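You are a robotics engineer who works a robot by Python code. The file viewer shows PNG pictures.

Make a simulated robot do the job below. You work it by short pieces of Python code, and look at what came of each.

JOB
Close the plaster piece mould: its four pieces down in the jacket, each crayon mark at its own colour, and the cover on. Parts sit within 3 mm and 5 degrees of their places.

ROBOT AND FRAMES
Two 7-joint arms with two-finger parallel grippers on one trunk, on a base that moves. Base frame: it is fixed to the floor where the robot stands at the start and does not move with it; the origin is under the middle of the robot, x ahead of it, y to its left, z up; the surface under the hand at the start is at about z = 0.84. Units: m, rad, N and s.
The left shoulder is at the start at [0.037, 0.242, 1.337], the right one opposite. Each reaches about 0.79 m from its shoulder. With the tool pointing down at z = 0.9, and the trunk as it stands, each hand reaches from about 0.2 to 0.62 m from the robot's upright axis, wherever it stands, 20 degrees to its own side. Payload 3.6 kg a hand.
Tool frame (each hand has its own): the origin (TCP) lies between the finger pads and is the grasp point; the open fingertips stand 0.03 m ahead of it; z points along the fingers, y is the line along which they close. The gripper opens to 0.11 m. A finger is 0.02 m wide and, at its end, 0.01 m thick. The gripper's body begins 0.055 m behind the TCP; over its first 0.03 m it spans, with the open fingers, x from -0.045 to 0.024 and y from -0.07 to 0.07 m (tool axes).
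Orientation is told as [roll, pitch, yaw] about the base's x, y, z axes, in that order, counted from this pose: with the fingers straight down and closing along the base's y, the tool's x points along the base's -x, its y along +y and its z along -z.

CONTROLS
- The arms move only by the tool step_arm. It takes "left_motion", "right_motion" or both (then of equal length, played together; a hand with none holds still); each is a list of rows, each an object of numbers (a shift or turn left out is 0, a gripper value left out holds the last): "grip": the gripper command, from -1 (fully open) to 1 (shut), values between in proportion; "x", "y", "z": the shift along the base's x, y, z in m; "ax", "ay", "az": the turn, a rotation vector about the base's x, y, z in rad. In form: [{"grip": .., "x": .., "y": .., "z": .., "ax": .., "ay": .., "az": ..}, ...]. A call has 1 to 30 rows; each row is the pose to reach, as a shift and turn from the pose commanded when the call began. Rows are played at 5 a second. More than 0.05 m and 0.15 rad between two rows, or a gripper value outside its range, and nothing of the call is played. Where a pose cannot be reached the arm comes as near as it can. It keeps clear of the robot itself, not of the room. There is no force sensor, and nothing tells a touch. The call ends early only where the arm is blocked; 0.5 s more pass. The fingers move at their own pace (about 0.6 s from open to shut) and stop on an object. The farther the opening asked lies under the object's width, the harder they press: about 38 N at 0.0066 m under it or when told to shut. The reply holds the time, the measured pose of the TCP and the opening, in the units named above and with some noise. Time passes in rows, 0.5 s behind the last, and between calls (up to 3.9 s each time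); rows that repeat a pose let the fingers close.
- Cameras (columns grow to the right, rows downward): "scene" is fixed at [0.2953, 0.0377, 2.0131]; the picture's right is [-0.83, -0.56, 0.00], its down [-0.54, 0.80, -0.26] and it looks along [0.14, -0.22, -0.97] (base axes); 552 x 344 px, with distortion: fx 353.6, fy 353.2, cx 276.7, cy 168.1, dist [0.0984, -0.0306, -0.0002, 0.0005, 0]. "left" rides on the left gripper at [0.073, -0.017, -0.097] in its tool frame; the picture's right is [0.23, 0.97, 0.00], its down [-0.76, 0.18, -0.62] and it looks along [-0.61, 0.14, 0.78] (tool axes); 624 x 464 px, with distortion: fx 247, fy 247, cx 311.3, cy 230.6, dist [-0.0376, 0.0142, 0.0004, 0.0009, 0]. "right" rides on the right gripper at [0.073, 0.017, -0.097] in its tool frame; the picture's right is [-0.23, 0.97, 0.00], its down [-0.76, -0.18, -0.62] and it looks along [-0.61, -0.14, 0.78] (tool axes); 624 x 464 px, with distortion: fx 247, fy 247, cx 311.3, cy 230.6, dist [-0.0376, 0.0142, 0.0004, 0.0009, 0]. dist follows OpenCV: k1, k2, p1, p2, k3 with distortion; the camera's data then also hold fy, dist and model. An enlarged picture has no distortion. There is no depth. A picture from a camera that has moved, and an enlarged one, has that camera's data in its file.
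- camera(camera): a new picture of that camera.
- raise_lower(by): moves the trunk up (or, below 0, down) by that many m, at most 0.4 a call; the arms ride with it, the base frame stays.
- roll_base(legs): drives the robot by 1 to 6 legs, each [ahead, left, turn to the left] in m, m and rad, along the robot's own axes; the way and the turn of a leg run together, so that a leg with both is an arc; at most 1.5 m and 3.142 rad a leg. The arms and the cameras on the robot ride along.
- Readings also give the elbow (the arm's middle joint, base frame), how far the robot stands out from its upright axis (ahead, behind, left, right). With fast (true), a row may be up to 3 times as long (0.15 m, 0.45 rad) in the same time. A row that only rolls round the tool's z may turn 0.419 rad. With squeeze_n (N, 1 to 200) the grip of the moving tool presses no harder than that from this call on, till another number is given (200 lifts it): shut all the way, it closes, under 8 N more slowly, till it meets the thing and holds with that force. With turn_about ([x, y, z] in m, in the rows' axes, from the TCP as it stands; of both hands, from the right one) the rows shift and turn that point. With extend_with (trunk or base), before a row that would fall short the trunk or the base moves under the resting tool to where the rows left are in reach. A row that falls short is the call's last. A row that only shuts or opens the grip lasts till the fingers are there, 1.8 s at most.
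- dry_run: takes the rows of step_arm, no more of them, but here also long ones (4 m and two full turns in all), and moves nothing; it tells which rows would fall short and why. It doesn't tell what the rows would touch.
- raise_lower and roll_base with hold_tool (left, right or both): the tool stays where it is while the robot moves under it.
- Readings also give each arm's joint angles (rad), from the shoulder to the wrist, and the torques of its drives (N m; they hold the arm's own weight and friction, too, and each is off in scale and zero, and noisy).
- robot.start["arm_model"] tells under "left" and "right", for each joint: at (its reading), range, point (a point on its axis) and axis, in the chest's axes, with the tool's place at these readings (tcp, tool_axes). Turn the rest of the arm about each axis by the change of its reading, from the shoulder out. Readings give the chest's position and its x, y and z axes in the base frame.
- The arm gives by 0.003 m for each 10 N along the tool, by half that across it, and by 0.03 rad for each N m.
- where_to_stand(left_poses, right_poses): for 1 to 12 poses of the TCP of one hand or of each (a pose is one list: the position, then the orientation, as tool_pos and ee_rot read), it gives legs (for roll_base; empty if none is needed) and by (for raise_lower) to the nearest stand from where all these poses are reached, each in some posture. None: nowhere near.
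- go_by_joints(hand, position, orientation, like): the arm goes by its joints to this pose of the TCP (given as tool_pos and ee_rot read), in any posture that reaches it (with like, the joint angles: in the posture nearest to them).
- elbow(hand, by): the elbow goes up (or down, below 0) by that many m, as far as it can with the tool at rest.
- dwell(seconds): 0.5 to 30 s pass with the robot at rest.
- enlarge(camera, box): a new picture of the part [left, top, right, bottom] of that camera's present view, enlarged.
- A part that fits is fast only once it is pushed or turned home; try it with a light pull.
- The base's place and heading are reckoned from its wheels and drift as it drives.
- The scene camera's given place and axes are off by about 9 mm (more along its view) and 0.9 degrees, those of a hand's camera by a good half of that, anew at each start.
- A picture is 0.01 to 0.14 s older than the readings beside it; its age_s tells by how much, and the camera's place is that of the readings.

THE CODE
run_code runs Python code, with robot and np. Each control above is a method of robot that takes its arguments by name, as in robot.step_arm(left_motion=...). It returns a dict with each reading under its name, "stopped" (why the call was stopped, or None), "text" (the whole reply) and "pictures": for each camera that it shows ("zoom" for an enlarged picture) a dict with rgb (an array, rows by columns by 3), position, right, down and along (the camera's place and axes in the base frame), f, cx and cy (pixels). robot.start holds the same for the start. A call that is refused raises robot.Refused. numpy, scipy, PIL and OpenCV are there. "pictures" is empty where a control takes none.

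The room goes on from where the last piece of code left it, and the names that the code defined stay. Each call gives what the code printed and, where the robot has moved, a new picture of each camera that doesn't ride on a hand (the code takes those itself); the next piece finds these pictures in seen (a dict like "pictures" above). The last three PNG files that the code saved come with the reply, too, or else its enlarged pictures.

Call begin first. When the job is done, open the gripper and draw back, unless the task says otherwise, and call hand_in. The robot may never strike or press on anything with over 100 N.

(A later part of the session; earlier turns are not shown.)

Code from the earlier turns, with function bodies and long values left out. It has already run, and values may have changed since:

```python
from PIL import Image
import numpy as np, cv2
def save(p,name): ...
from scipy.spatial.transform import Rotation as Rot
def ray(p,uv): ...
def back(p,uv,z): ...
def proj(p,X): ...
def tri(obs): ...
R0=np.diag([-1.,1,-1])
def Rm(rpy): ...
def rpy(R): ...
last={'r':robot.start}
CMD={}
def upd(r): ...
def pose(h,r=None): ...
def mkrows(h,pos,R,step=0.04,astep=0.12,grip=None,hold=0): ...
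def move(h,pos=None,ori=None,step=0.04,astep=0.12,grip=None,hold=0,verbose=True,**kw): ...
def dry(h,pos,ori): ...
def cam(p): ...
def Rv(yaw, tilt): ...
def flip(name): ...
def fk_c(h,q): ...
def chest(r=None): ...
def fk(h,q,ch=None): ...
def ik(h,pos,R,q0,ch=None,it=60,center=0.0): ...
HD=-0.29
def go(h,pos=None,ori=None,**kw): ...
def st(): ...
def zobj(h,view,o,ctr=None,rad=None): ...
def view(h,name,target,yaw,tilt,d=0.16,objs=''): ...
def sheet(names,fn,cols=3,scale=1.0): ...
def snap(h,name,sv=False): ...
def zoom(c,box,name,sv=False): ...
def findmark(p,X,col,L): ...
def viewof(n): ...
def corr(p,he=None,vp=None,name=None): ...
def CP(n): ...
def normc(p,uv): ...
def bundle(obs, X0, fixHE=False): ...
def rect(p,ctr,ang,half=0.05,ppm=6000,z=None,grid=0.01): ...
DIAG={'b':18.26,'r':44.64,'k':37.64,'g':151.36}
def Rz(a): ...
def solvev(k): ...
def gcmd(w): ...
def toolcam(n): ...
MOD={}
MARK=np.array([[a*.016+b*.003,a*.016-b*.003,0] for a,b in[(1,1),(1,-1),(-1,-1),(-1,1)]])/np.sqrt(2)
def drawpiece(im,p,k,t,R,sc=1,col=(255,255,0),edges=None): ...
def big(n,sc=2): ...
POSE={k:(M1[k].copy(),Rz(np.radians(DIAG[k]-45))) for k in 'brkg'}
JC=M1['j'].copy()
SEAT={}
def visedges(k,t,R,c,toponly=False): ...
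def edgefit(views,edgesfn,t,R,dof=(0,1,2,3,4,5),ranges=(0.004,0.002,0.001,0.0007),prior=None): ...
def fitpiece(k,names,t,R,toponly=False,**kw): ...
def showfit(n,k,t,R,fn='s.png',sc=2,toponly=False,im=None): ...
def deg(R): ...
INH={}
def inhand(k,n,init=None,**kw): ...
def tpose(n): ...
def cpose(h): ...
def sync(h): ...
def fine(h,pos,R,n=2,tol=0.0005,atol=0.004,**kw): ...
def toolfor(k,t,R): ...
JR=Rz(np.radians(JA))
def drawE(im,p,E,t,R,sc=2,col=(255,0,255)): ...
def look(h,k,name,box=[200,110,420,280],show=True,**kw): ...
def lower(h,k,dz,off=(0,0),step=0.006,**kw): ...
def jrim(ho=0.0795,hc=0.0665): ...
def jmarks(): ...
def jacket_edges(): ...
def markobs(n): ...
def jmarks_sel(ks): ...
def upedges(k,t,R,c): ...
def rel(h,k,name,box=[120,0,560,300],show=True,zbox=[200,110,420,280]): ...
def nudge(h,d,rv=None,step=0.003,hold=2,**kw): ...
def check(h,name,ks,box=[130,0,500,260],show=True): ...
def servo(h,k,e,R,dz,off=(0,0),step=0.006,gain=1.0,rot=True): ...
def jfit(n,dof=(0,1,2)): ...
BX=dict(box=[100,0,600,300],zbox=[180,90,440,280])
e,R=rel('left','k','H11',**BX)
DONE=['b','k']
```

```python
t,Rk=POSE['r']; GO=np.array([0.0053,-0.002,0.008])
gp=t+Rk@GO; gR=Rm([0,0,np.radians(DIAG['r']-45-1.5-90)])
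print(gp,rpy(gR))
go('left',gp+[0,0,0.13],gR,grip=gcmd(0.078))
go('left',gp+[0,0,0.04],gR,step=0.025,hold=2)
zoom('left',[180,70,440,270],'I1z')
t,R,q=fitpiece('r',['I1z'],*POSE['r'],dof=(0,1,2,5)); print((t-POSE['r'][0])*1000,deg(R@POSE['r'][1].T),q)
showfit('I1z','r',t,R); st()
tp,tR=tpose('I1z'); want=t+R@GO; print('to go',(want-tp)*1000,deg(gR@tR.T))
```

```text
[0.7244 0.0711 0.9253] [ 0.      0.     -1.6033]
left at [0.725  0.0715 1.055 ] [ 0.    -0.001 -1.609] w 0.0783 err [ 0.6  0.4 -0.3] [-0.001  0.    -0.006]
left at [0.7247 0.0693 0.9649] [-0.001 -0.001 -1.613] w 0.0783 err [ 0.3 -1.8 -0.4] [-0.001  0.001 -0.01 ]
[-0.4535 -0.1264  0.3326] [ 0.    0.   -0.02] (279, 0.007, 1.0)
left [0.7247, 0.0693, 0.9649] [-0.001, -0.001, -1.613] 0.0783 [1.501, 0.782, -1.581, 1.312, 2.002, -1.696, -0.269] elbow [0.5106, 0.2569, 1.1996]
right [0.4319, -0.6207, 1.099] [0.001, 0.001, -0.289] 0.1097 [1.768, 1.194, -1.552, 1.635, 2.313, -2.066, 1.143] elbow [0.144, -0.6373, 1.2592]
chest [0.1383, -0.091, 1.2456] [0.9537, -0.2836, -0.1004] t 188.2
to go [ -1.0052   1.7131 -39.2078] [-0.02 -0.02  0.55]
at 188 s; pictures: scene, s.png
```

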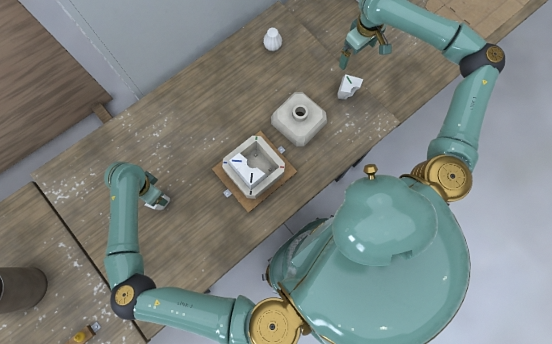

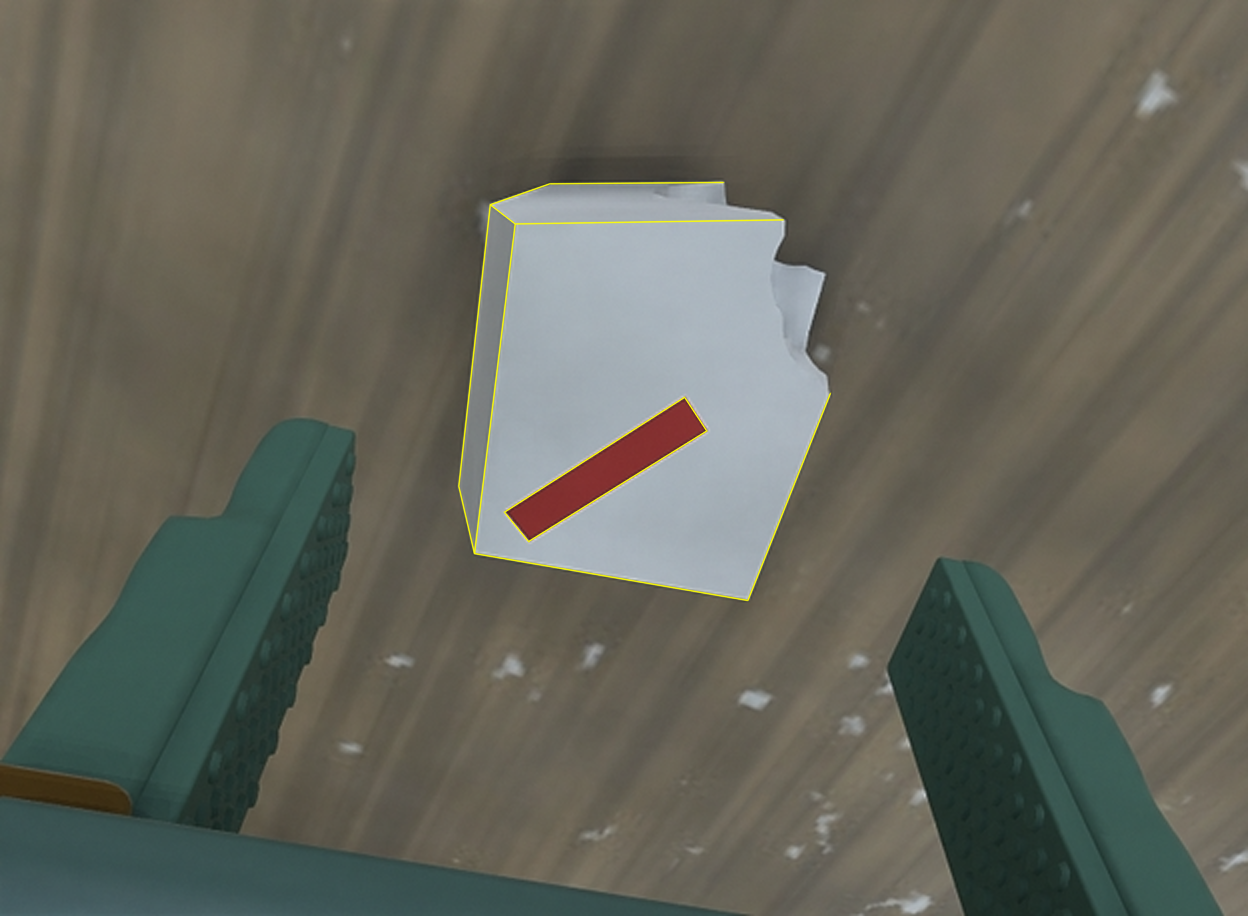

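```python
nudge('left',(want-tp)*[0.7,0.7,1],step=0.01)
zoom('left',[180,90,440,280],'I2z'); tp,tR=tpose('I2z'); t,R,q=fitpiece('r',['I2z'],*POSE['r'],dof=(0,1,2,5)); INH['r']=(tR.T@(t-tp),tR.T@R)
print('off',R.T@(t+R@GO-tp)*1000,q, INH['r'][0]*1000,deg(R0@INH['r'][1]))
move('left',grip=gcmd(0.062),hold=1)
move('left',grip=1,hold=6,squeeze_n=32)
zoom('left',[180,90,440,280],'I3z'); inhand('r','I3z')
nudge('left',[0,0,0.03],step=0.008)
zoom('left',[180,90,440,280],'I4z'); t,R=inhand('r','I4z'); showfit('I4z','r',t,R);
sp,sR=toolfor('r',*SEAT['r']); print(sp,rpy(sR))
```

```text
left at [0.7244 0.0718 0.9248] [ 0.     0.003 -1.604] w 0.0783 err [ 0.7 -0.5 -1.2] [ 0.003 -0.    -0.001]
off [ 1.1144 -0.8744  0.2803] (266, 0.024, 1.0) [ 1.0162 -4.2178  7.7173] [ 0.03  0.02 91.54]
left at [0.7246 0.0721 0.9248] [ 0.     0.003 -1.604] w 0.0621 err [ 0.9 -0.2 -1.2] [ 0.003 -0.    -0.001]
left at [0.7245 0.0721 0.9247] [-0.001  0.003 -1.604] w 0.0524 err [ 0.8 -0.2 -1.3] [ 0.003  0.001 -0.001]
inhand r [ 0.6 -5.1  7.6] [-0.08 -0.06 92.34] world [0.7177 0.0733 0.9176] [-0.05  0.17  0.45] (269, 0.021, 0.97)
left at [0.7229 0.0723 0.9556] [-0.001  0.003 -1.604] w 0.0524 err [-0.8  0.  -0.4] [ 0.003  0.001 -0.001]
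inhand r [ 0.6 -5.1  7.6] [-0.02 -0.06 92.33] world [0.7185 0.0729 0.9487] [-0.01  0.07  0.4 ] (261, 0.021, 0.95)
[ 0.4862 -0.2149  0.9602] [-0.0011  0.0003 -1.8848]
at 194 s; pictures: scene, s.png
```

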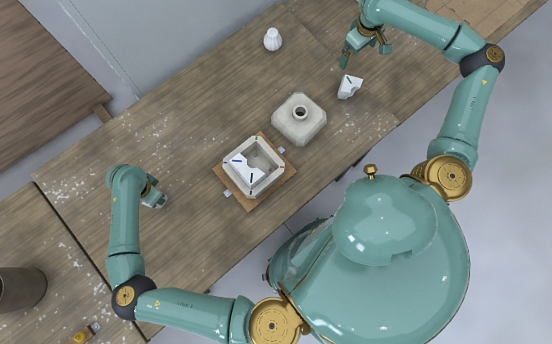

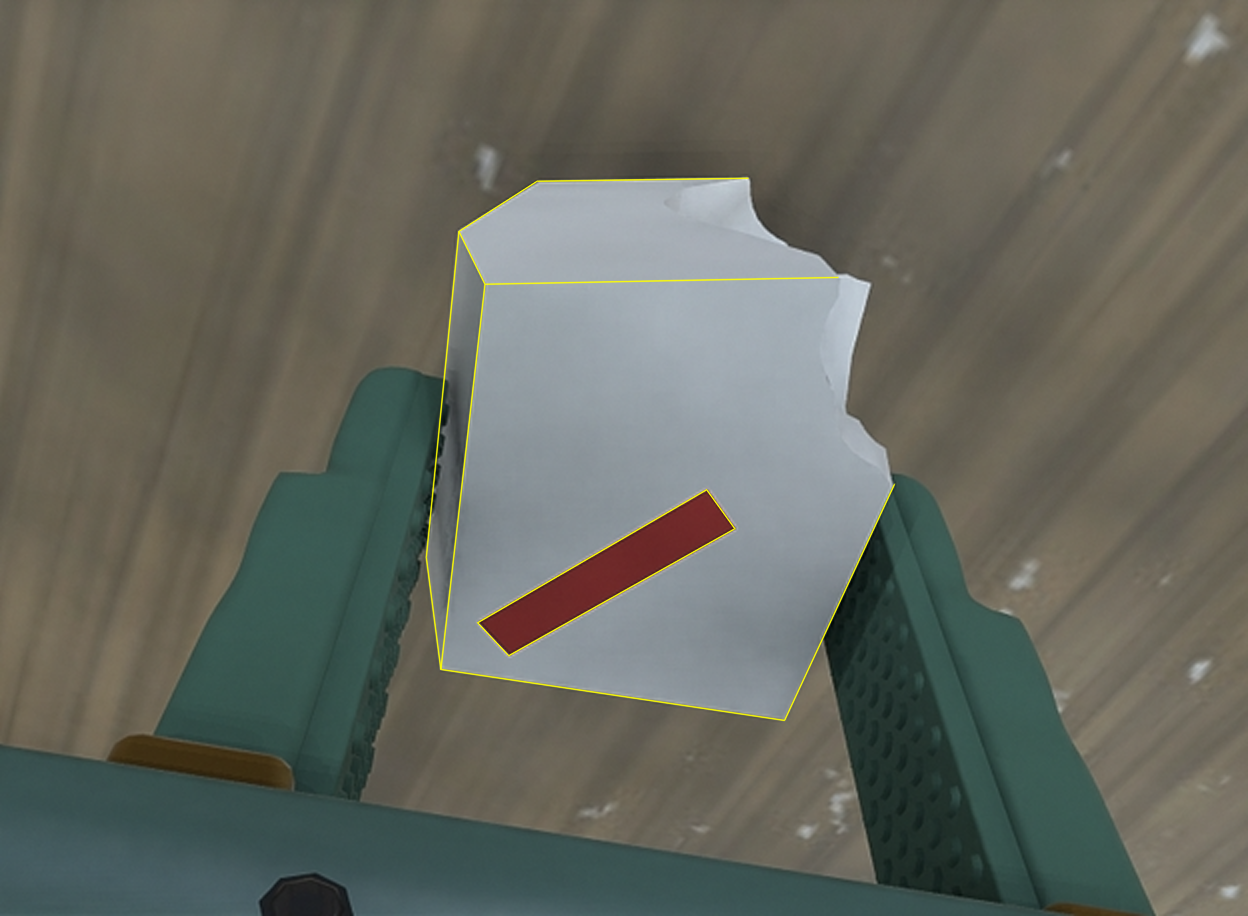

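```python
go('left',[CMD['left'][0][0],CMD['left'][0][1],1.07],step=0.02)
r=go('left',[sp[0],sp[1],1.07],sR,astep=0.1,step=0.025,hold=2); st()
if r:
    e,R=rel('left','r','I5',show=False,**BX)
    if np.linalg.norm(e[:2])<0.005:
        servo('left','r',e,R,0.05,(0.0015,0),step=0.012,gain=0.7); e,R=rel('left','r','I6',show=False,**BX)
        servo('left','r',e,R,0.02,(0.001,0),step=0.008,gain=0.7); e,R=rel('left','r','I7',**BX)
```

```text
left at [0.7233 0.0708 1.0717] [-0.001  0.003 -1.604] w 0.0524 err [-0.4 -1.5  1.7] [ 0.003  0.001 -0.001]
left at [ 0.4867 -0.2141  1.0699] [ 0.003  0.    -1.891] w 0.0524 err [ 0.5  0.8 -0.1] [-0.002 -0.004 -0.006]
left [0.4867, -0.2141, 1.0699] [0.003, 0.0, -1.891] 0.0524 [1.808, 0.169, -1.662, 1.716, 2.248, -1.791, 0.492] elbow [0.5302, 0.0686, 1.2821]
right [0.4324, -0.6204, 1.099] [0.001, 0.001, -0.289] 0.1097 [1.773, 1.194, -1.552, 1.635, 2.318, -2.072, 1.147] elbow [0.1428, -0.6364, 1.2565]
chest [0.1385, -0.0897, 1.2434] [0.9535, -0.2835, -0.102] t 198.9
inhand [ 0.6 -5.1  7.5] [ 0.36  0.11 92.24] (228, 0.024, 0.95) jacket [-0.2 -0.   0.5] ([], (435, 0.027, 0.96))
 seat err (piece axes, mm) [  1.38   0.27 109.94] bottom [  1.57   0.68 109.94] deg [ 0.3  -0.13 -0.41]
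left at [ 0.4853 -0.2164  1.0086] [-0.005 -0.005 -1.881] w 0.0524 err [-1.  -1.4 -1.5] [ 0.001  0.002 -0.003]
inhand [ 0.6 -5.1  7.6] [ 0.29  0.09 92.27] (228, 0.027, 0.96) jacket [ 0.5 -0.2  0.3] ([], (442, 0.108, 0.92))
 seat err (piece axes, mm) [ 0.47 -0.91 49.67] bottom [ 0.18 -0.93 49.67] deg [-0.01  0.21  0.22]
left at [ 0.487  -0.2143  0.9798] [-0.005 -0.005 -1.881] w 0.0524 err [ 0.2  0.2 -0.6] [0.001 0.005 0.   ]
inhand [ 0.6 -5.1  7.6] [ 0.31  0.05 92.33] (218, 0.024, 0.94) jacket [-0.4  1.2 -0.9] (['jb'], (453, 0.055, 0.91))
 seat err (piece axes, mm) [ 1.06  1.15 20.63] bottom [ 0.69  1.15 20.63] deg [-0.    0.27  0.21]
at 202 s; pictures: scene, s.png
```

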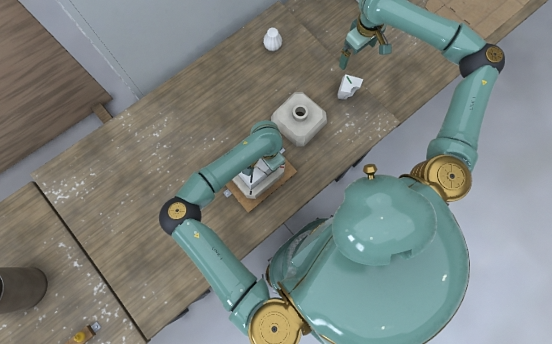

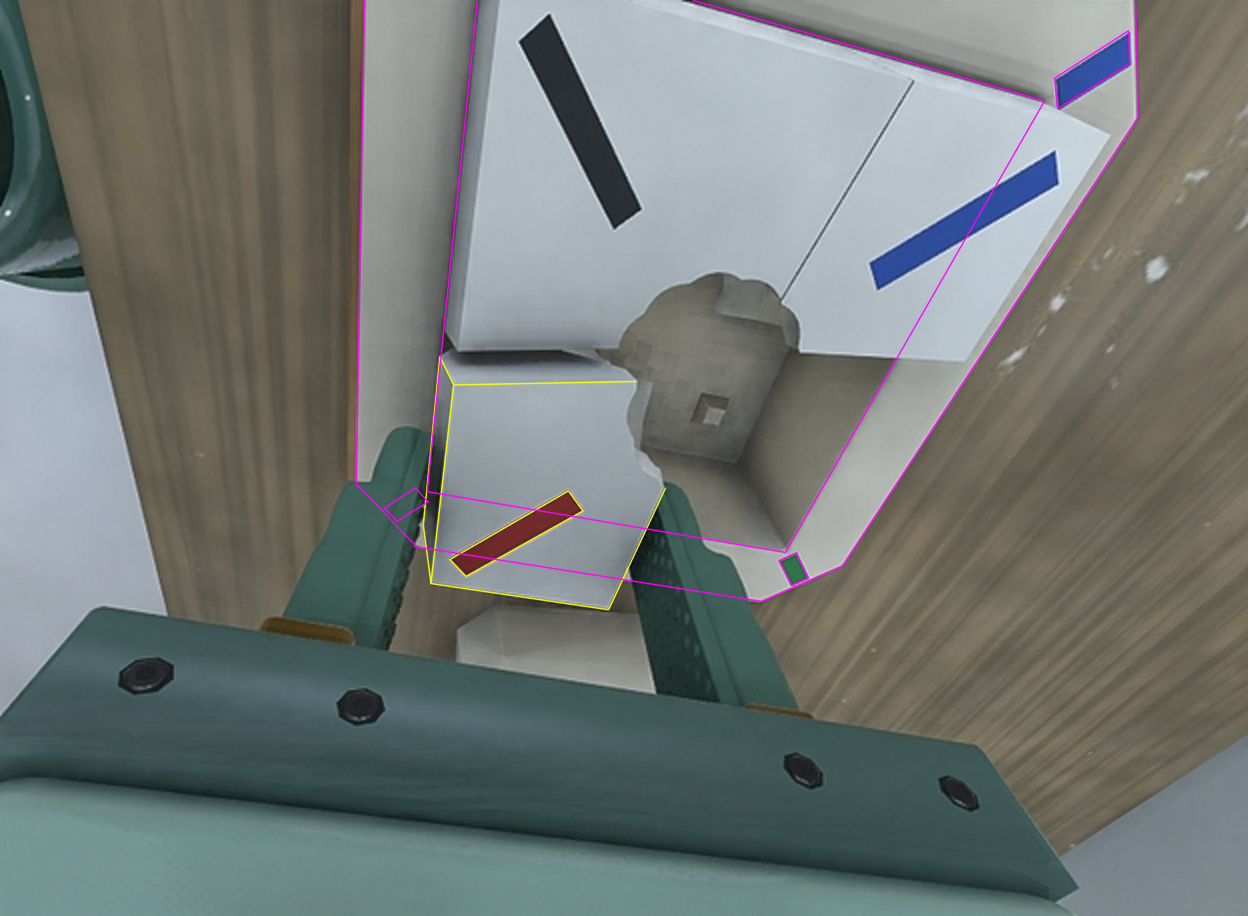

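```python
servo('left','r',e,R,0.008,(0.0003,0),step=0.004,gain=0.7,rot=False); e,R=rel('left','r','I8',show=False,**BX)
servo('left','r',e,R,0.003,(0.0,0),step=0.002,gain=0.6,rot=False); e,R=rel('left','r','I9',show=False,**BX)
servo('left','r',e,R,-0.0005,(0.0,0),step=0.0015,gain=0.4,rot=False); e,R=rel('left','r','I10',**BX); print(last['r']['left_joint torques'])
```

```text
left at [ 0.4859 -0.2145  0.9656] [-0.005 -0.005 -1.881] w 0.0524 err [-0.2  0.7 -2.2] [0.001 0.005 0.   ]
inhand [ 4.5 -5.   3.3] [-1.73 -0.11 92.77] (223, 0.075, 0.92) jacket [ 0.1  0.6 -0.8] ([], (416, 0.033, 0.94))
 seat err (piece axes, mm) [ 0.49  3.9  11.77] bottom [ 0.28  1.08 11.82] deg [-2.07  0.18  0.7 ]
left at [ 0.4869 -0.215   0.9592] [ 0.002 -0.002 -1.885] w 0.0524 err [1.8 2.3 0.2] [ 0.002 -0.002 -0.003]
inhand [ 1.9 -5.1  5.7] [-1.02 -0.36 92.29] (227, 0.046, 0.86) jacket [-0.2 -1.4 -0.2] (['jb'], (468, 0.072, 0.9))
 seat err (piece axes, mm) [0.09 1.   2.56] bottom [ 0.7  -0.71  2.58] deg [-1.26 -0.45 -0.04]
left at [ 0.4869 -0.2151  0.9591] [ 0.002  0.002 -1.885] w 0.0524 err [1.9 2.6 3.2] [ 0.006 -0.004 -0.003]
inhand [ 0.4 -5.2  7.6] [-1.22 -0.27 92.06] (228, 0.082, 0.94) jacket [-0.2  0.9 -0.5] (['jb'], (471, 0.044, 0.9))
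 seat err (piece axes, mm) [-0.06 -0.66  0.62] bottom [ 0.42 -2.23  0.64] deg [-1.16 -0.36 -0.26]
[8.59, -2.96, 9.1, 0.06, 0.03, 1.51, 0.06]
at 206 s; pictures: scene, s.png
```

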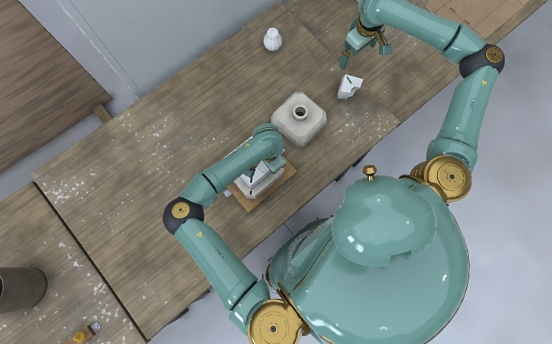

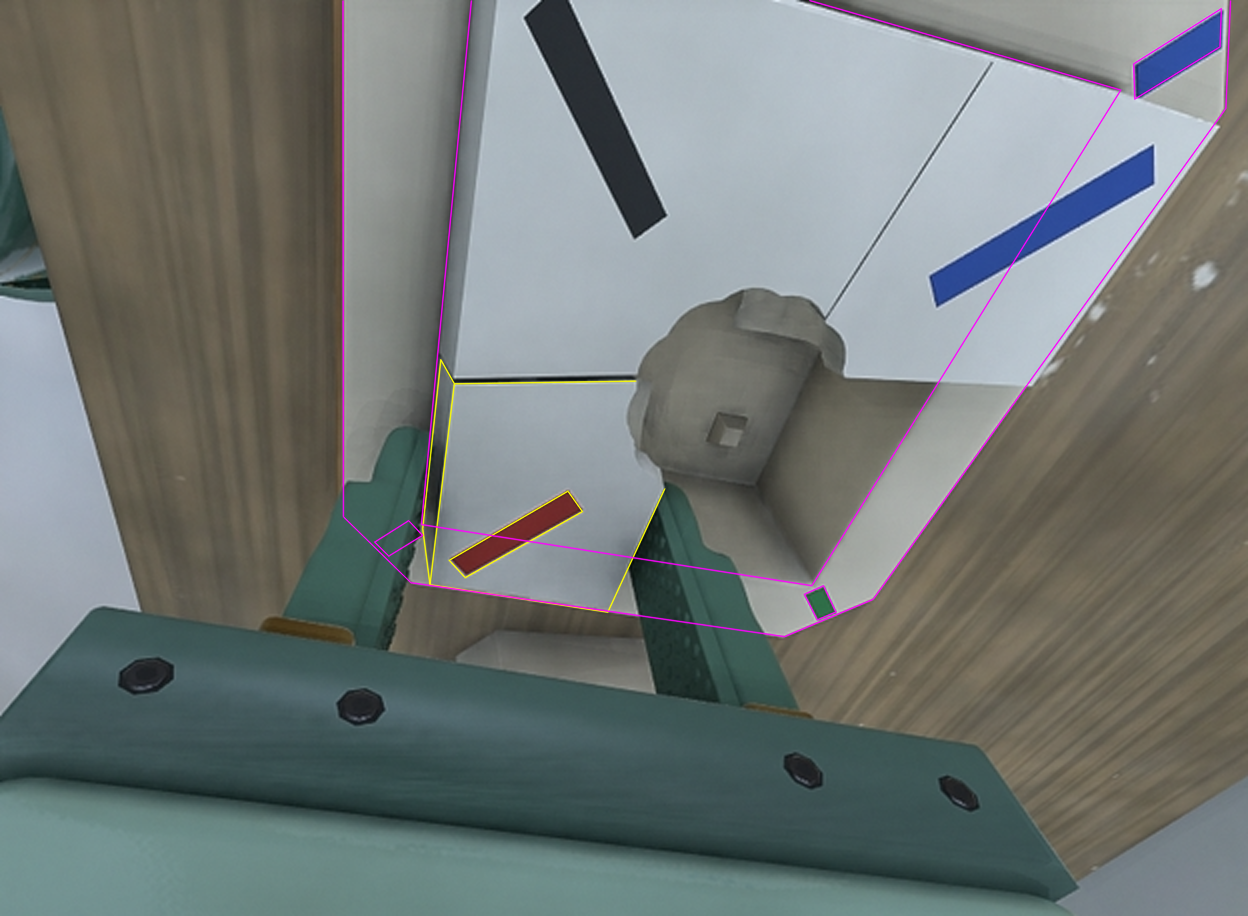

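```python
nudge('left',[0.0012,0.0028,0.0012],step=0.0015); print(last['r']['left_joint torques'])
e,R=rel('left','r','I11',show=False,**BX)
move('left',grip=gcmd(0.066),hold=4); print(last['r']['left_joint torques'])
e,R=rel('left','r','I12',**BX)
```

```text
left at [ 0.487  -0.2151  0.9591] [-0.001 -0.001 -1.884] w 0.0524 err [ 0.8 -0.2  2. ] [ 0.004  0.    -0.003]
[9.21, -0.5, 8.76, -0.03, -0.19, 0.7, -0.02]
inhand [ 0.4 -5.2  7.6] [-0.93 -0.26 91.87] (228, 0.075, 0.89) jacket [ 0.2 -0.7 -0.4] ([], (445, 0.076, 0.9))
 seat err (piece axes, mm) [-0.03 -0.51  0.54] bottom [ 0.45 -1.89  0.55] deg [-1.01 -0.36 -0.45]
left at [ 0.4858 -0.2148  0.9567] [-0.001 -0.001 -1.884] w 0.0662 err [-0.4  0.1 -0.4] [ 0.004  0.    -0.003]
[10.79, 0.52, 9.43, -0.05, 0.06, -0.04, -0.02]
inhand [ 0.9 -5.5  5. ] [-0.51 -0.3  92.02] (228, 0.037, 1.0) jacket [-1.1  0.5 -1.6] ([], (444, 0.054, 0.89))
 seat err (piece axes, mm) [ 0.25 -0.42  0.48] bottom [ 0.45 -1.21  0.49] deg [-0.58 -0.15 -0.26]
at 208 s; pictures: scene, s.png
```

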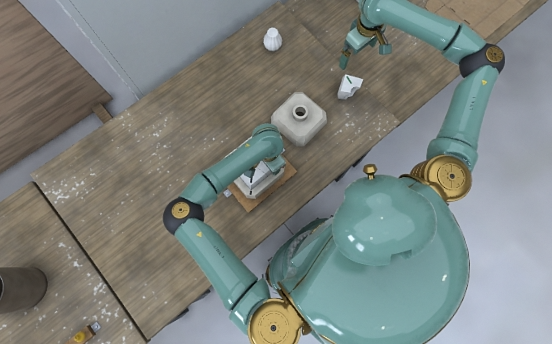

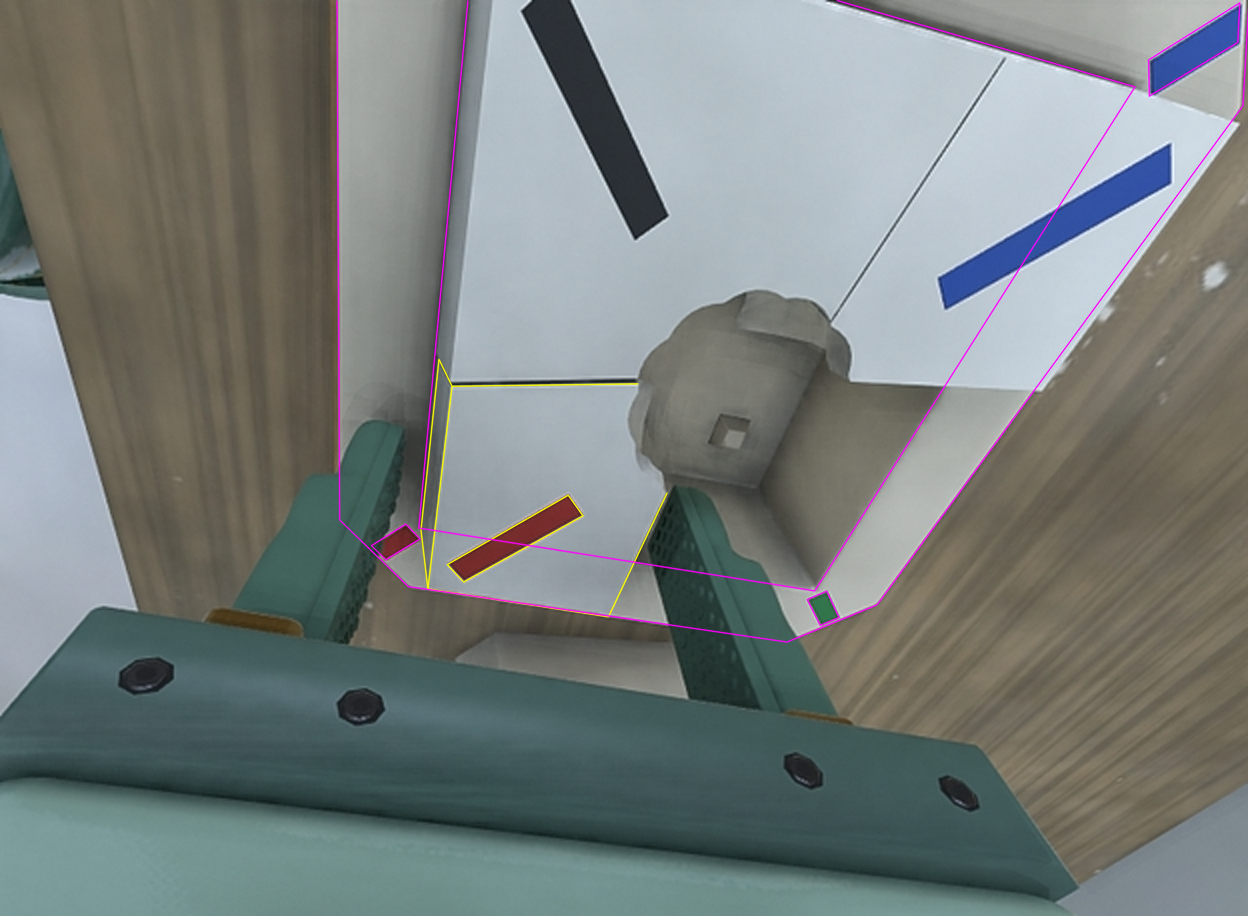

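```python
nudge('left',[0,0,0.04],step=0.01); nudge('left',[0,0,0.06],step=0.03)
DONE=['b','k','r']
def mview(h,name,yaw,tilt,d=0.16):
    R=Rv(yaw,tilt); pos=JC+[0,0,0.01]-d*R[:,2]
    r=go(h,pos,R,hold=2,verbose=False)
    if r is None: return None
    snap(h,name); zobj(h,name,'j',ctr=JC+[0,0,0.015],rad=0.105); return name+'j'
def mcheck(names,ks):
    ps=[]
    for n in names:
        p=CP(n); mk=[k for k,d in markobs(n)]
        E=jmarks_sel(mk)*3+jrim(0.0817,0.0615)
        tj,Rj,q=edgefit([p],lambda t,R,c:E,JC,JR,dof=(0,1,2),ranges=(0.002,0.001,0.0007)); p['position']=p['position']-(tj-JC); ps.append(p); print(n,mk,np.round((tj-JC)*1000,1),q)
    for k in ks:
        St,SR=SEAT[k]
        t,R,q=edgefit(ps,lambda t,R,c:visedges(k,t,R,c,True),St,SR,ranges=(0.002,0.001,0.0007))
        print(k,'err',np.round(SR.T@(t-St)*1000,2),deg(SR.T@R),q)
    return ps
ns=[mview('left','J1',HD-1.6,0.25),mview('left','J2',HD-3.1,0.2),mview('left','J3',HD-0.3,0.1)]
ns=[n for n in ns if n]; mcheck(ns,'bkr'); sheet(ns,'s.png',3)
```

```text
left at [ 0.4862 -0.2143  0.9963] [-0.001 -0.001 -1.884] w 0.0662 err [-0.   0.6 -0.8] [ 0.004  0.    -0.003]
left at [ 0.4859 -0.2148  1.0562] [-0.001 -0.001 -1.884] w 0.0662 err [-0.3  0.1 -0.9] [ 0.004  0.    -0.003]
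J1j ['jb'] [-0.3  0.7 -0.9] (397, 0.045, 0.86)
J2j ['jg'] [ 0.4  1.  -0.8] (406, 0.11, 0.89)
J3j ['jr', 'jk'] [ 0.4  0.4 -0.9] (465, 0.074, 0.86)
b err [ 0.32 -0.27  0.1 ] [-0.06 -0.29  0.24] (434, 0.037, 0.94)
k err [-0.22 -0.36  0.16] [-0.1  -0.21  0.05] (506, 0.083, 0.81)
r err [ 0.03 -0.26  0.22] [ 0.14  0.35 -0.09] (457, 0.019, 0.93)
at 220 s; pictures: scene, s.png
```

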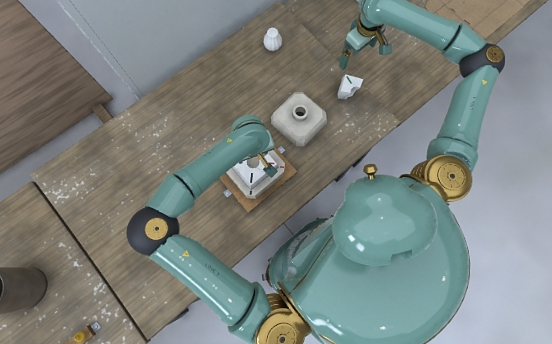

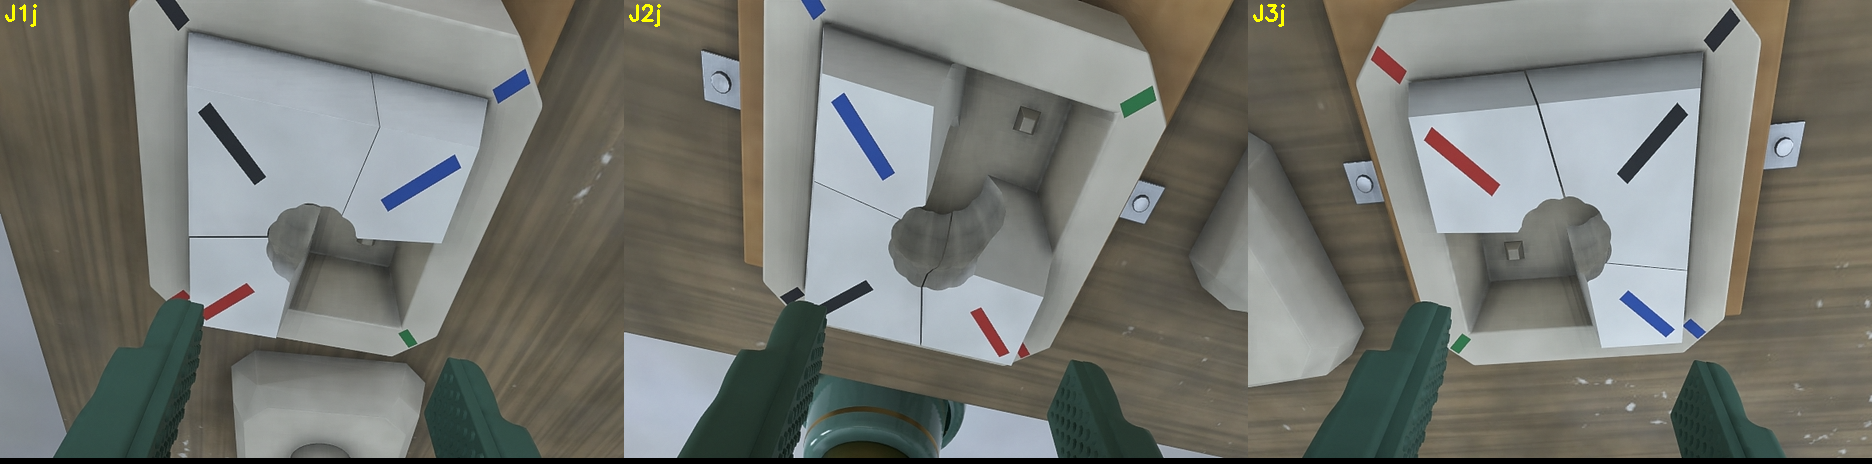

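```python
go('left',[0.60,0.05,1.10],[0,0,HD-0.8]); go('left',[0.62,0.20,1.10],[0,0,HD-1.0],grip=-1)
def facerect(n,k,side,ppm=8000):
    m=MOD[k]; t,R=POSE[k]; X=np.array([m[side+s] for s in('t','i','ib','m')]); c=X.mean(0); nn=np.linalg.svd(X-c)[2][2]
    O=np.array([.0368,.0368,0])
    # image: u = coordinate toward the mould centre along the face, v = depth
    u=np.arange(-0.005,0.04,1/ppm); v=np.arange(-0.004,0.082,1/ppm); U,Vv=np.meshgrid(u,v)
    ax=0 if side=='L' else 1; o=1-ax
    Q=np.zeros(U.shape+(3,)); Q[...,ax]=U; Q[...,2]=-Vv; Q[...,o]=c[o]-(nn[ax]*(U-c[ax])+nn[2]*(-Vv-c[2]))/nn[o]
    p=CP(n); uv=proj(p,t+Q.reshape(-1,3)@R.T).reshape(U.shape+(2,)).astype(np.float32)
    im=cv2.remap(p['rgb'].astype(np.uint8),uv[...,0],uv[...,1],cv2.INTER_CUBIC)
    rad=np.linalg.norm((Q-O)[...,:2],axis=-1)
    for rr in(0.018,0.02,0.022,0.025,0.03): im[(abs(rad-rr)<0.00007)&((Vv*ppm).astype(int)%8<3)]=(255,0,255)
    for d in np.arange(0,0.08,0.01): im[int((d+0.004)*ppm),::6]=(255,255,0)
    return im
ims=[facerect('C1g','g','L'),facerect('C2g','g','R'),facerect('A4k','k','R'),facerect('A3k','k','L'),facerect('A3r','r','L')]
Image.fromarray(np.hstack(ims)).save('s.png')
t,R=POSE['g']; im=rect(CP('C0g'),t+R@[.0368,.0368,0]*1+R@[-.02,-.02,0],np.radians(DIAG['g']),0.055,8000,grid=0.01); Image.fromarray(im).save('s2.png')
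```

```text
left at [0.6015 0.051  1.0987] [ 0.002  0.    -1.094] w 0.0662 err [ 1.5  1.  -1.3] [ 0.001 -0.002 -0.004]
left at [0.6193 0.1999 1.0998] [ 0.006 -0.003 -1.295] w 0.1101 err [-0.7 -0.1 -0.2] [-0.001 -0.007 -0.005]
at 224 s; pictures: scene, s.png, s2.png
```

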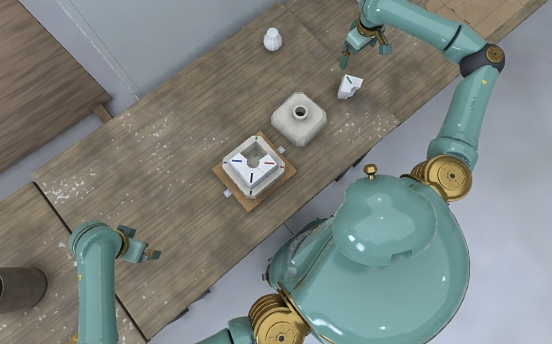

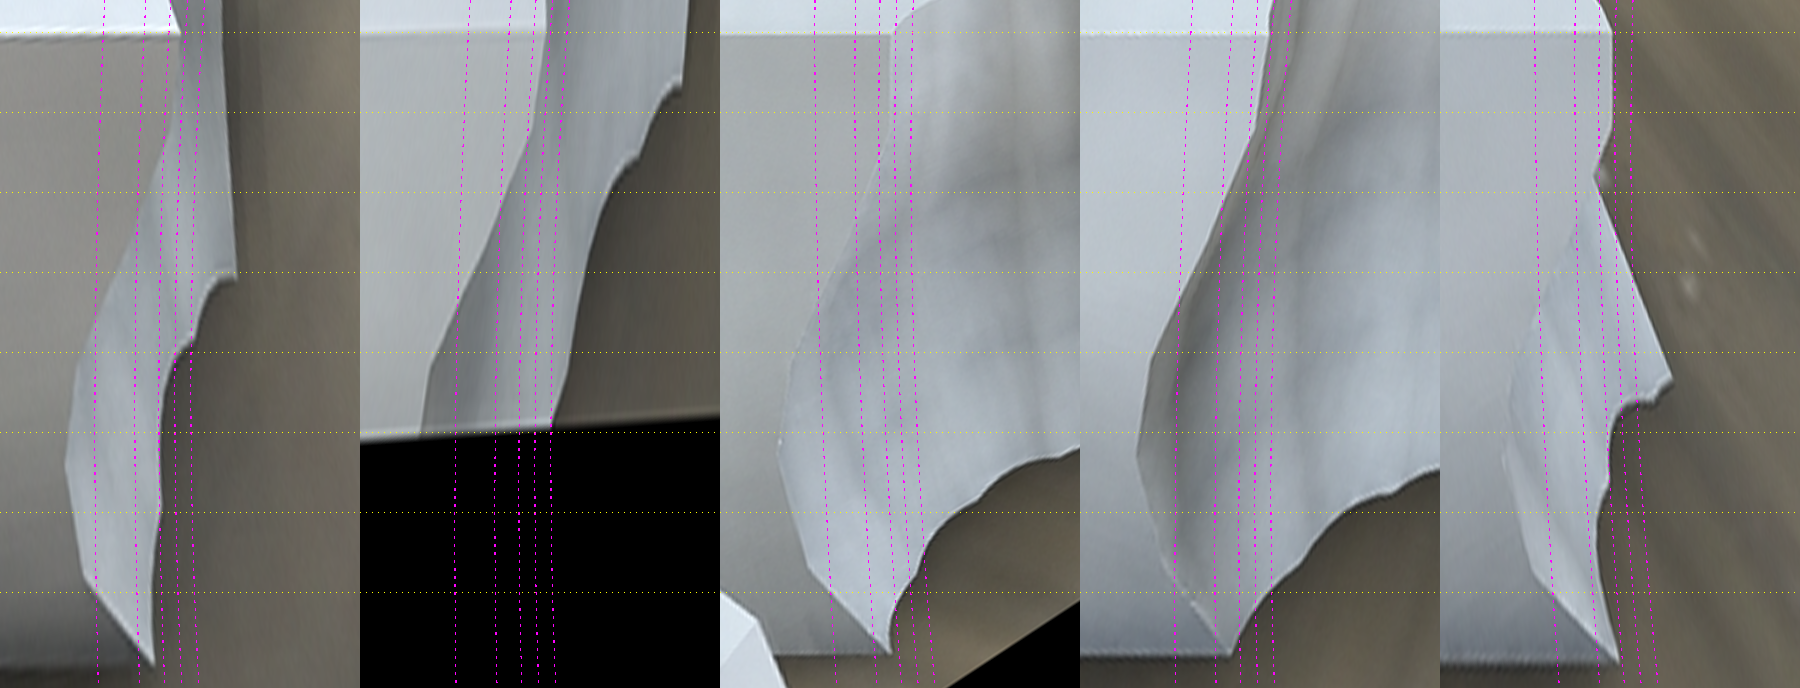

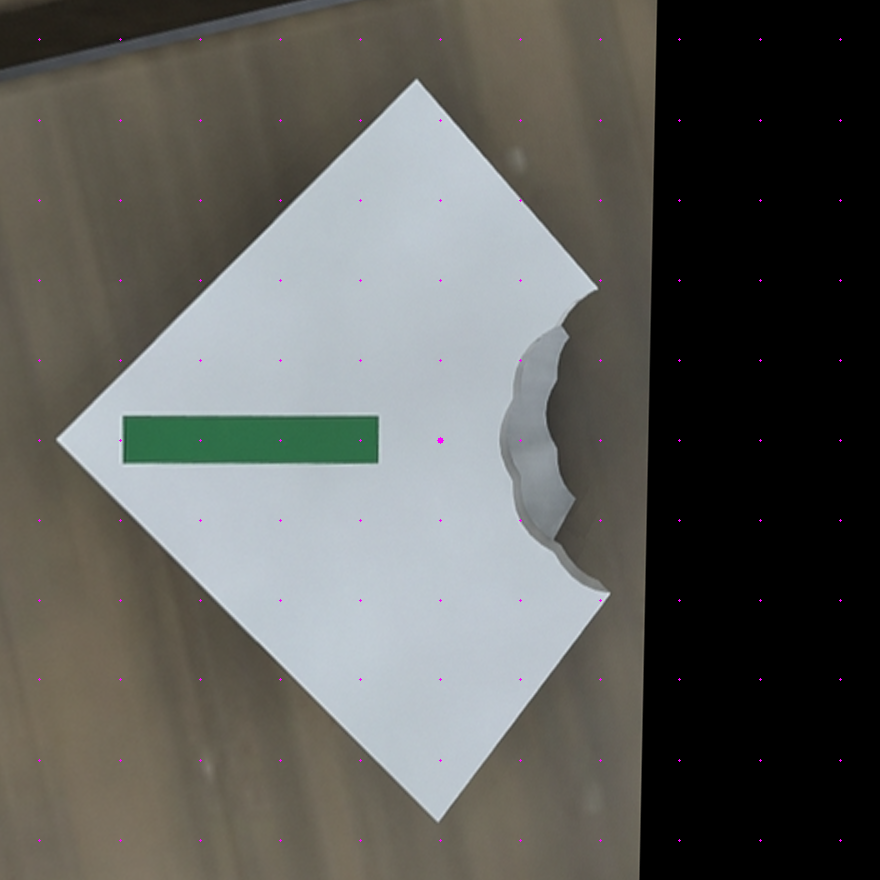

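```python
t,Rk=POSE['g']; GO=np.array([0.003/np.sqrt(2),0.003/np.sqrt(2),0.017])
gp=t+Rk@GO; gR=Rm([0,0,np.radians(DIAG['g']-90)])
print(gp,rpy(gR)); sync('right')
go('right',gp+[0,0,0.13],gR,grip=gcmd(0.078))
go('right',gp+[0,0,0.03],gR,step=0.025,hold=2)
ZB=[180,70,460,280]
zoom('right',ZB,'K1z')
t,R,q=fitpiece('g',['K1z'],*POSE['g'],dof=(0,1,2,5)); print((t-POSE['g'][0])*1000,deg(R@POSE['g'][1].T),q)
showfit('K1z','g',t,R); st()
tp,tR=tpose('K1z'); want=t+R@GO; print('to go',(want-tp)*1000,deg(gR@tR.T))
```

```text
[ 0.4252 -0.6272  0.935 ] [0.     0.     1.0709]
right at [ 0.4235 -0.6275  1.0645] [0.003 0.001 1.069] w 0.0781 err [-1.7 -0.3 -0.5] [ 0.001  0.003 -0.002]
right at [ 0.4229 -0.6269  0.9639] [0.004 0.    1.065] w 0.0781 err [-2.3  0.3 -1.1] [ 0.002  0.004 -0.006]
[1.5051 0.9144 0.037 ] [ 0.   0.  -0.1] (264, 0.009, 1.0)
left [0.6193, 0.2, 1.0997] [0.004, -0.001, -1.294] 0.1101 [2.016, 1.337, -1.819, 1.887, 2.325, -1.988, 0.194] elbow [0.402, 0.3933, 1.2677]
right [0.4229, -0.6269, 0.9639] [0.004, 0.0, 1.065] 0.0781 [1.288, 1.192, -1.347, 1.609, 1.96, -1.737, -0.412] elbow [0.1367, -0.6336, 1.193]
chest [0.1379, -0.0908, 1.2439] [0.9536, -0.2836, -0.1013] t 228.0
to go [  1.8131   0.9852 -28.5302] [-0.13 -0.05  0.26]
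at 228 s; pictures: scene, s.png
```

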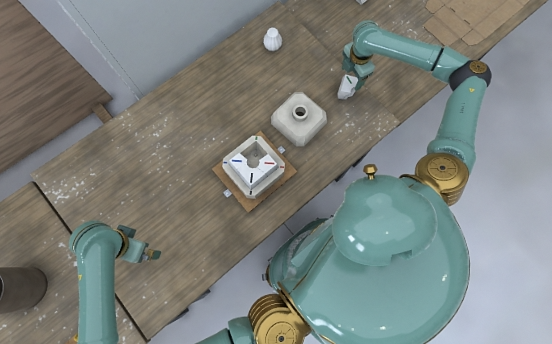

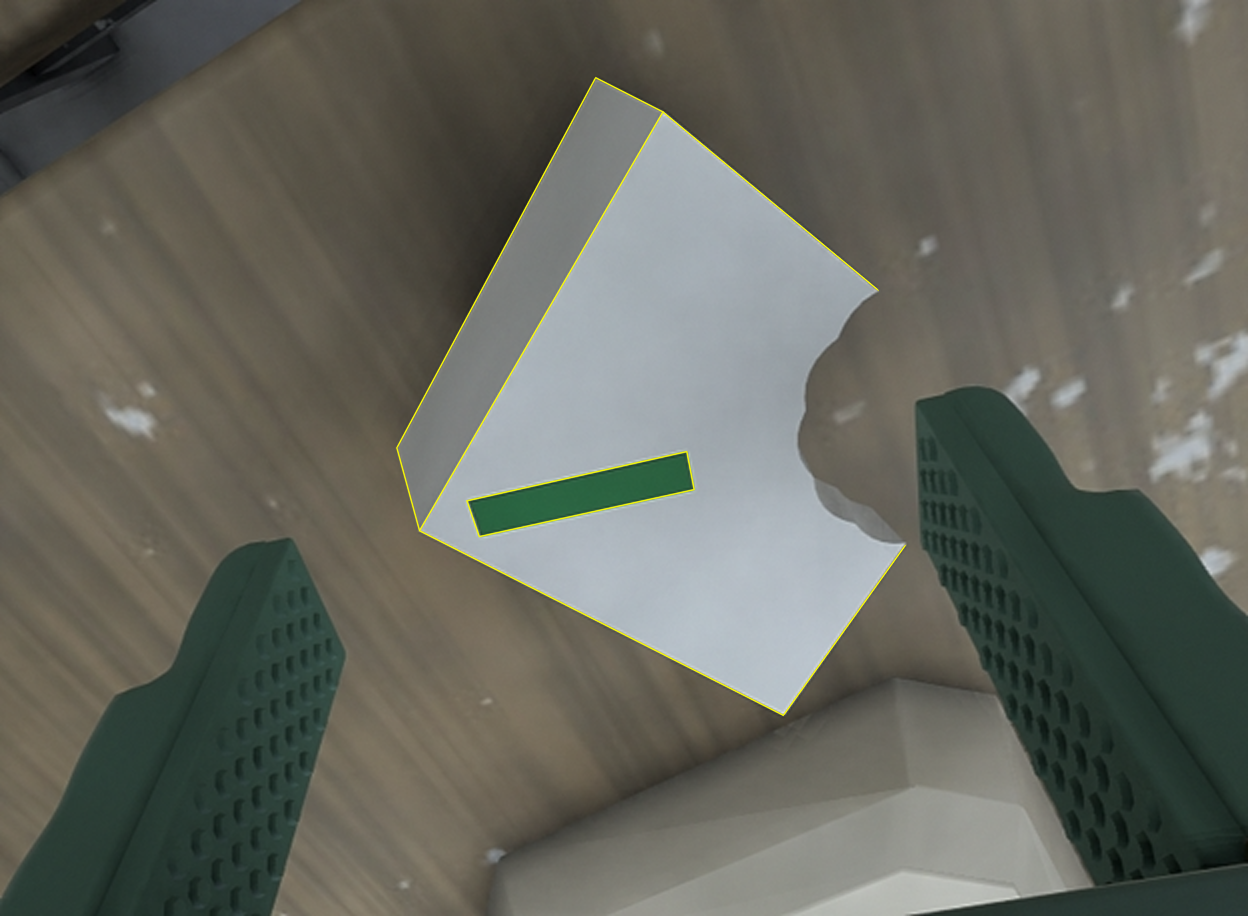

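```python
nudge('right',(want-tp)*[0.8,0.8,1],step=0.008)
ZB=[190,100,460,290]
def goff(n):
    zoom('right',ZB,n); tp,tR=tpose(n); t,R,q=fitpiece('g',[n],*POSE['g'],dof=(0,1,2,5)); INH['g']=(tR.T@(t-tp),tR.T@R)
    d=t+R@GO-tp; print('off (tool axes)',tR.T@d*1000,q, INH['g'][0]*1000,deg(R0@INH['g'][1])); return d,t,R
d,t,R=goff('K2z')
if np.linalg.norm(d)>0.0008:
    nudge('right',d*0.8); d,t,R=goff('K3z'); showfit('K3z','g',t,R)
else: showfit('K2z','g',t,R)
```

```text
right at [ 0.4257 -0.6266  0.9334] [0.005 0.    1.065] w 0.0781 err [-0.9 -0.2 -3.1] [ 0.002  0.004 -0.006]
off (tool axes) [ 1.0904  0.3429 -0.4163] (244, 0.014, 1.0) [ 1.0846 -2.6984 16.5763] [-0.09  0.11 45.17]
right at [ 0.425  -0.6263  0.9358] [0.004 0.    1.065] w 0.0781 err [-0.9  0.7 -1. ] [ 0.002  0.004 -0.006]
off (tool axes) [0.0344 0.289  0.1602] (249, 0.019, 1.0) [ 0.0097 -2.7501 17.1533] [-0.13  0.06 45.17]
at 230 s; pictures: scene, s.png
```

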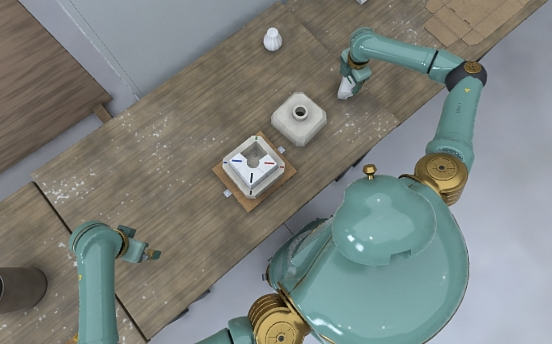

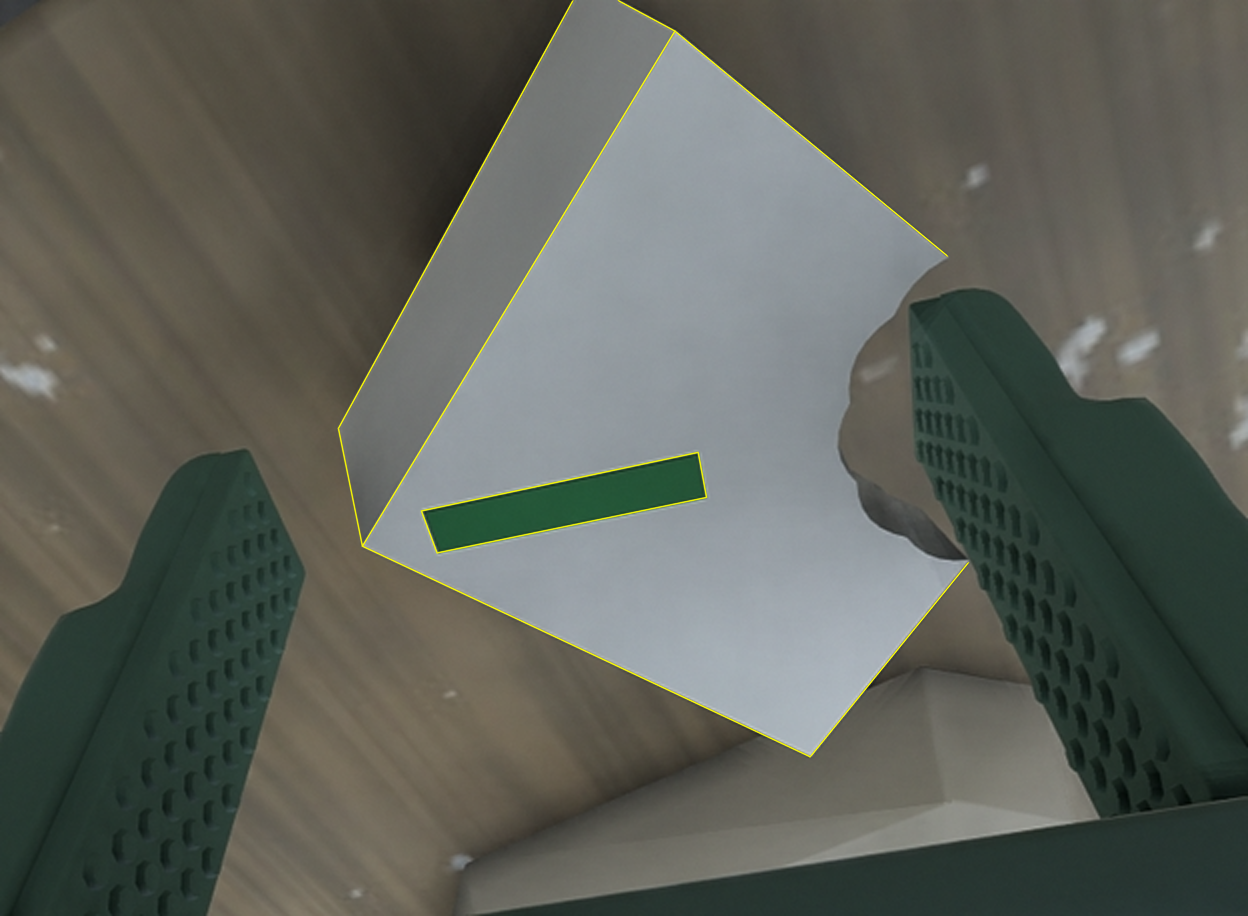

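```python
ZB=[180,80,460,290]
move('right',grip=gcmd(0.068),hold=1)
move('right',grip=1,hold=6,squeeze_n=30)
zoom('right',ZB,'K4z'); inhand('g','K4z')
nudge('right',[0,0,0.006],step=0.002)
zoom('right',ZB,'K5z'); inhand('g','K5z')
upd(robot.dwell(seconds=5)); print(last['r']['right_width'])
zoom('right',ZB,'K6z'); t,R=inhand('g','K6z'); showfit('K6z','g',t,R);
```

```text
right at [ 0.4252 -0.6265  0.9355] [0.005 0.    1.065] w 0.0681 err [-0.7  0.5 -1.3] [ 0.002  0.004 -0.006]
right at [ 0.4249 -0.6262  0.9363] [0.002 0.    1.065] w 0.0633 err [-1.   0.8 -0.5] [ 0.001  0.002 -0.006]
inhand g [-0.2 -5.4 17.3] [ 0.78 -0.5  44.75] world [ 0.4305 -0.6292  0.9179] [  0.82  -0.42 105.86] (264, 0.018, 0.99)
right at [ 0.4245 -0.6275  0.9421] [ 0.002 -0.002  1.065] w 0.0624 err [-1.4 -0.5 -0.7] [ 0.003  0.001 -0.006]
inhand g [-0.2 -5.8 18.7] [ 2.33 -2.05 44.72] world [ 0.4322 -0.6308  0.9228] [  2.36  -2.04 105.83] (264, 0.021, 0.99)
0.0624
inhand g [-0.2 -5.8 18.7] [ 2.34 -2.06 44.72] world [ 0.4322 -0.6308  0.9226] [  2.38  -2.05 105.83] (263, 0.016, 0.99)
at 239 s; pictures: scene, s.png
```

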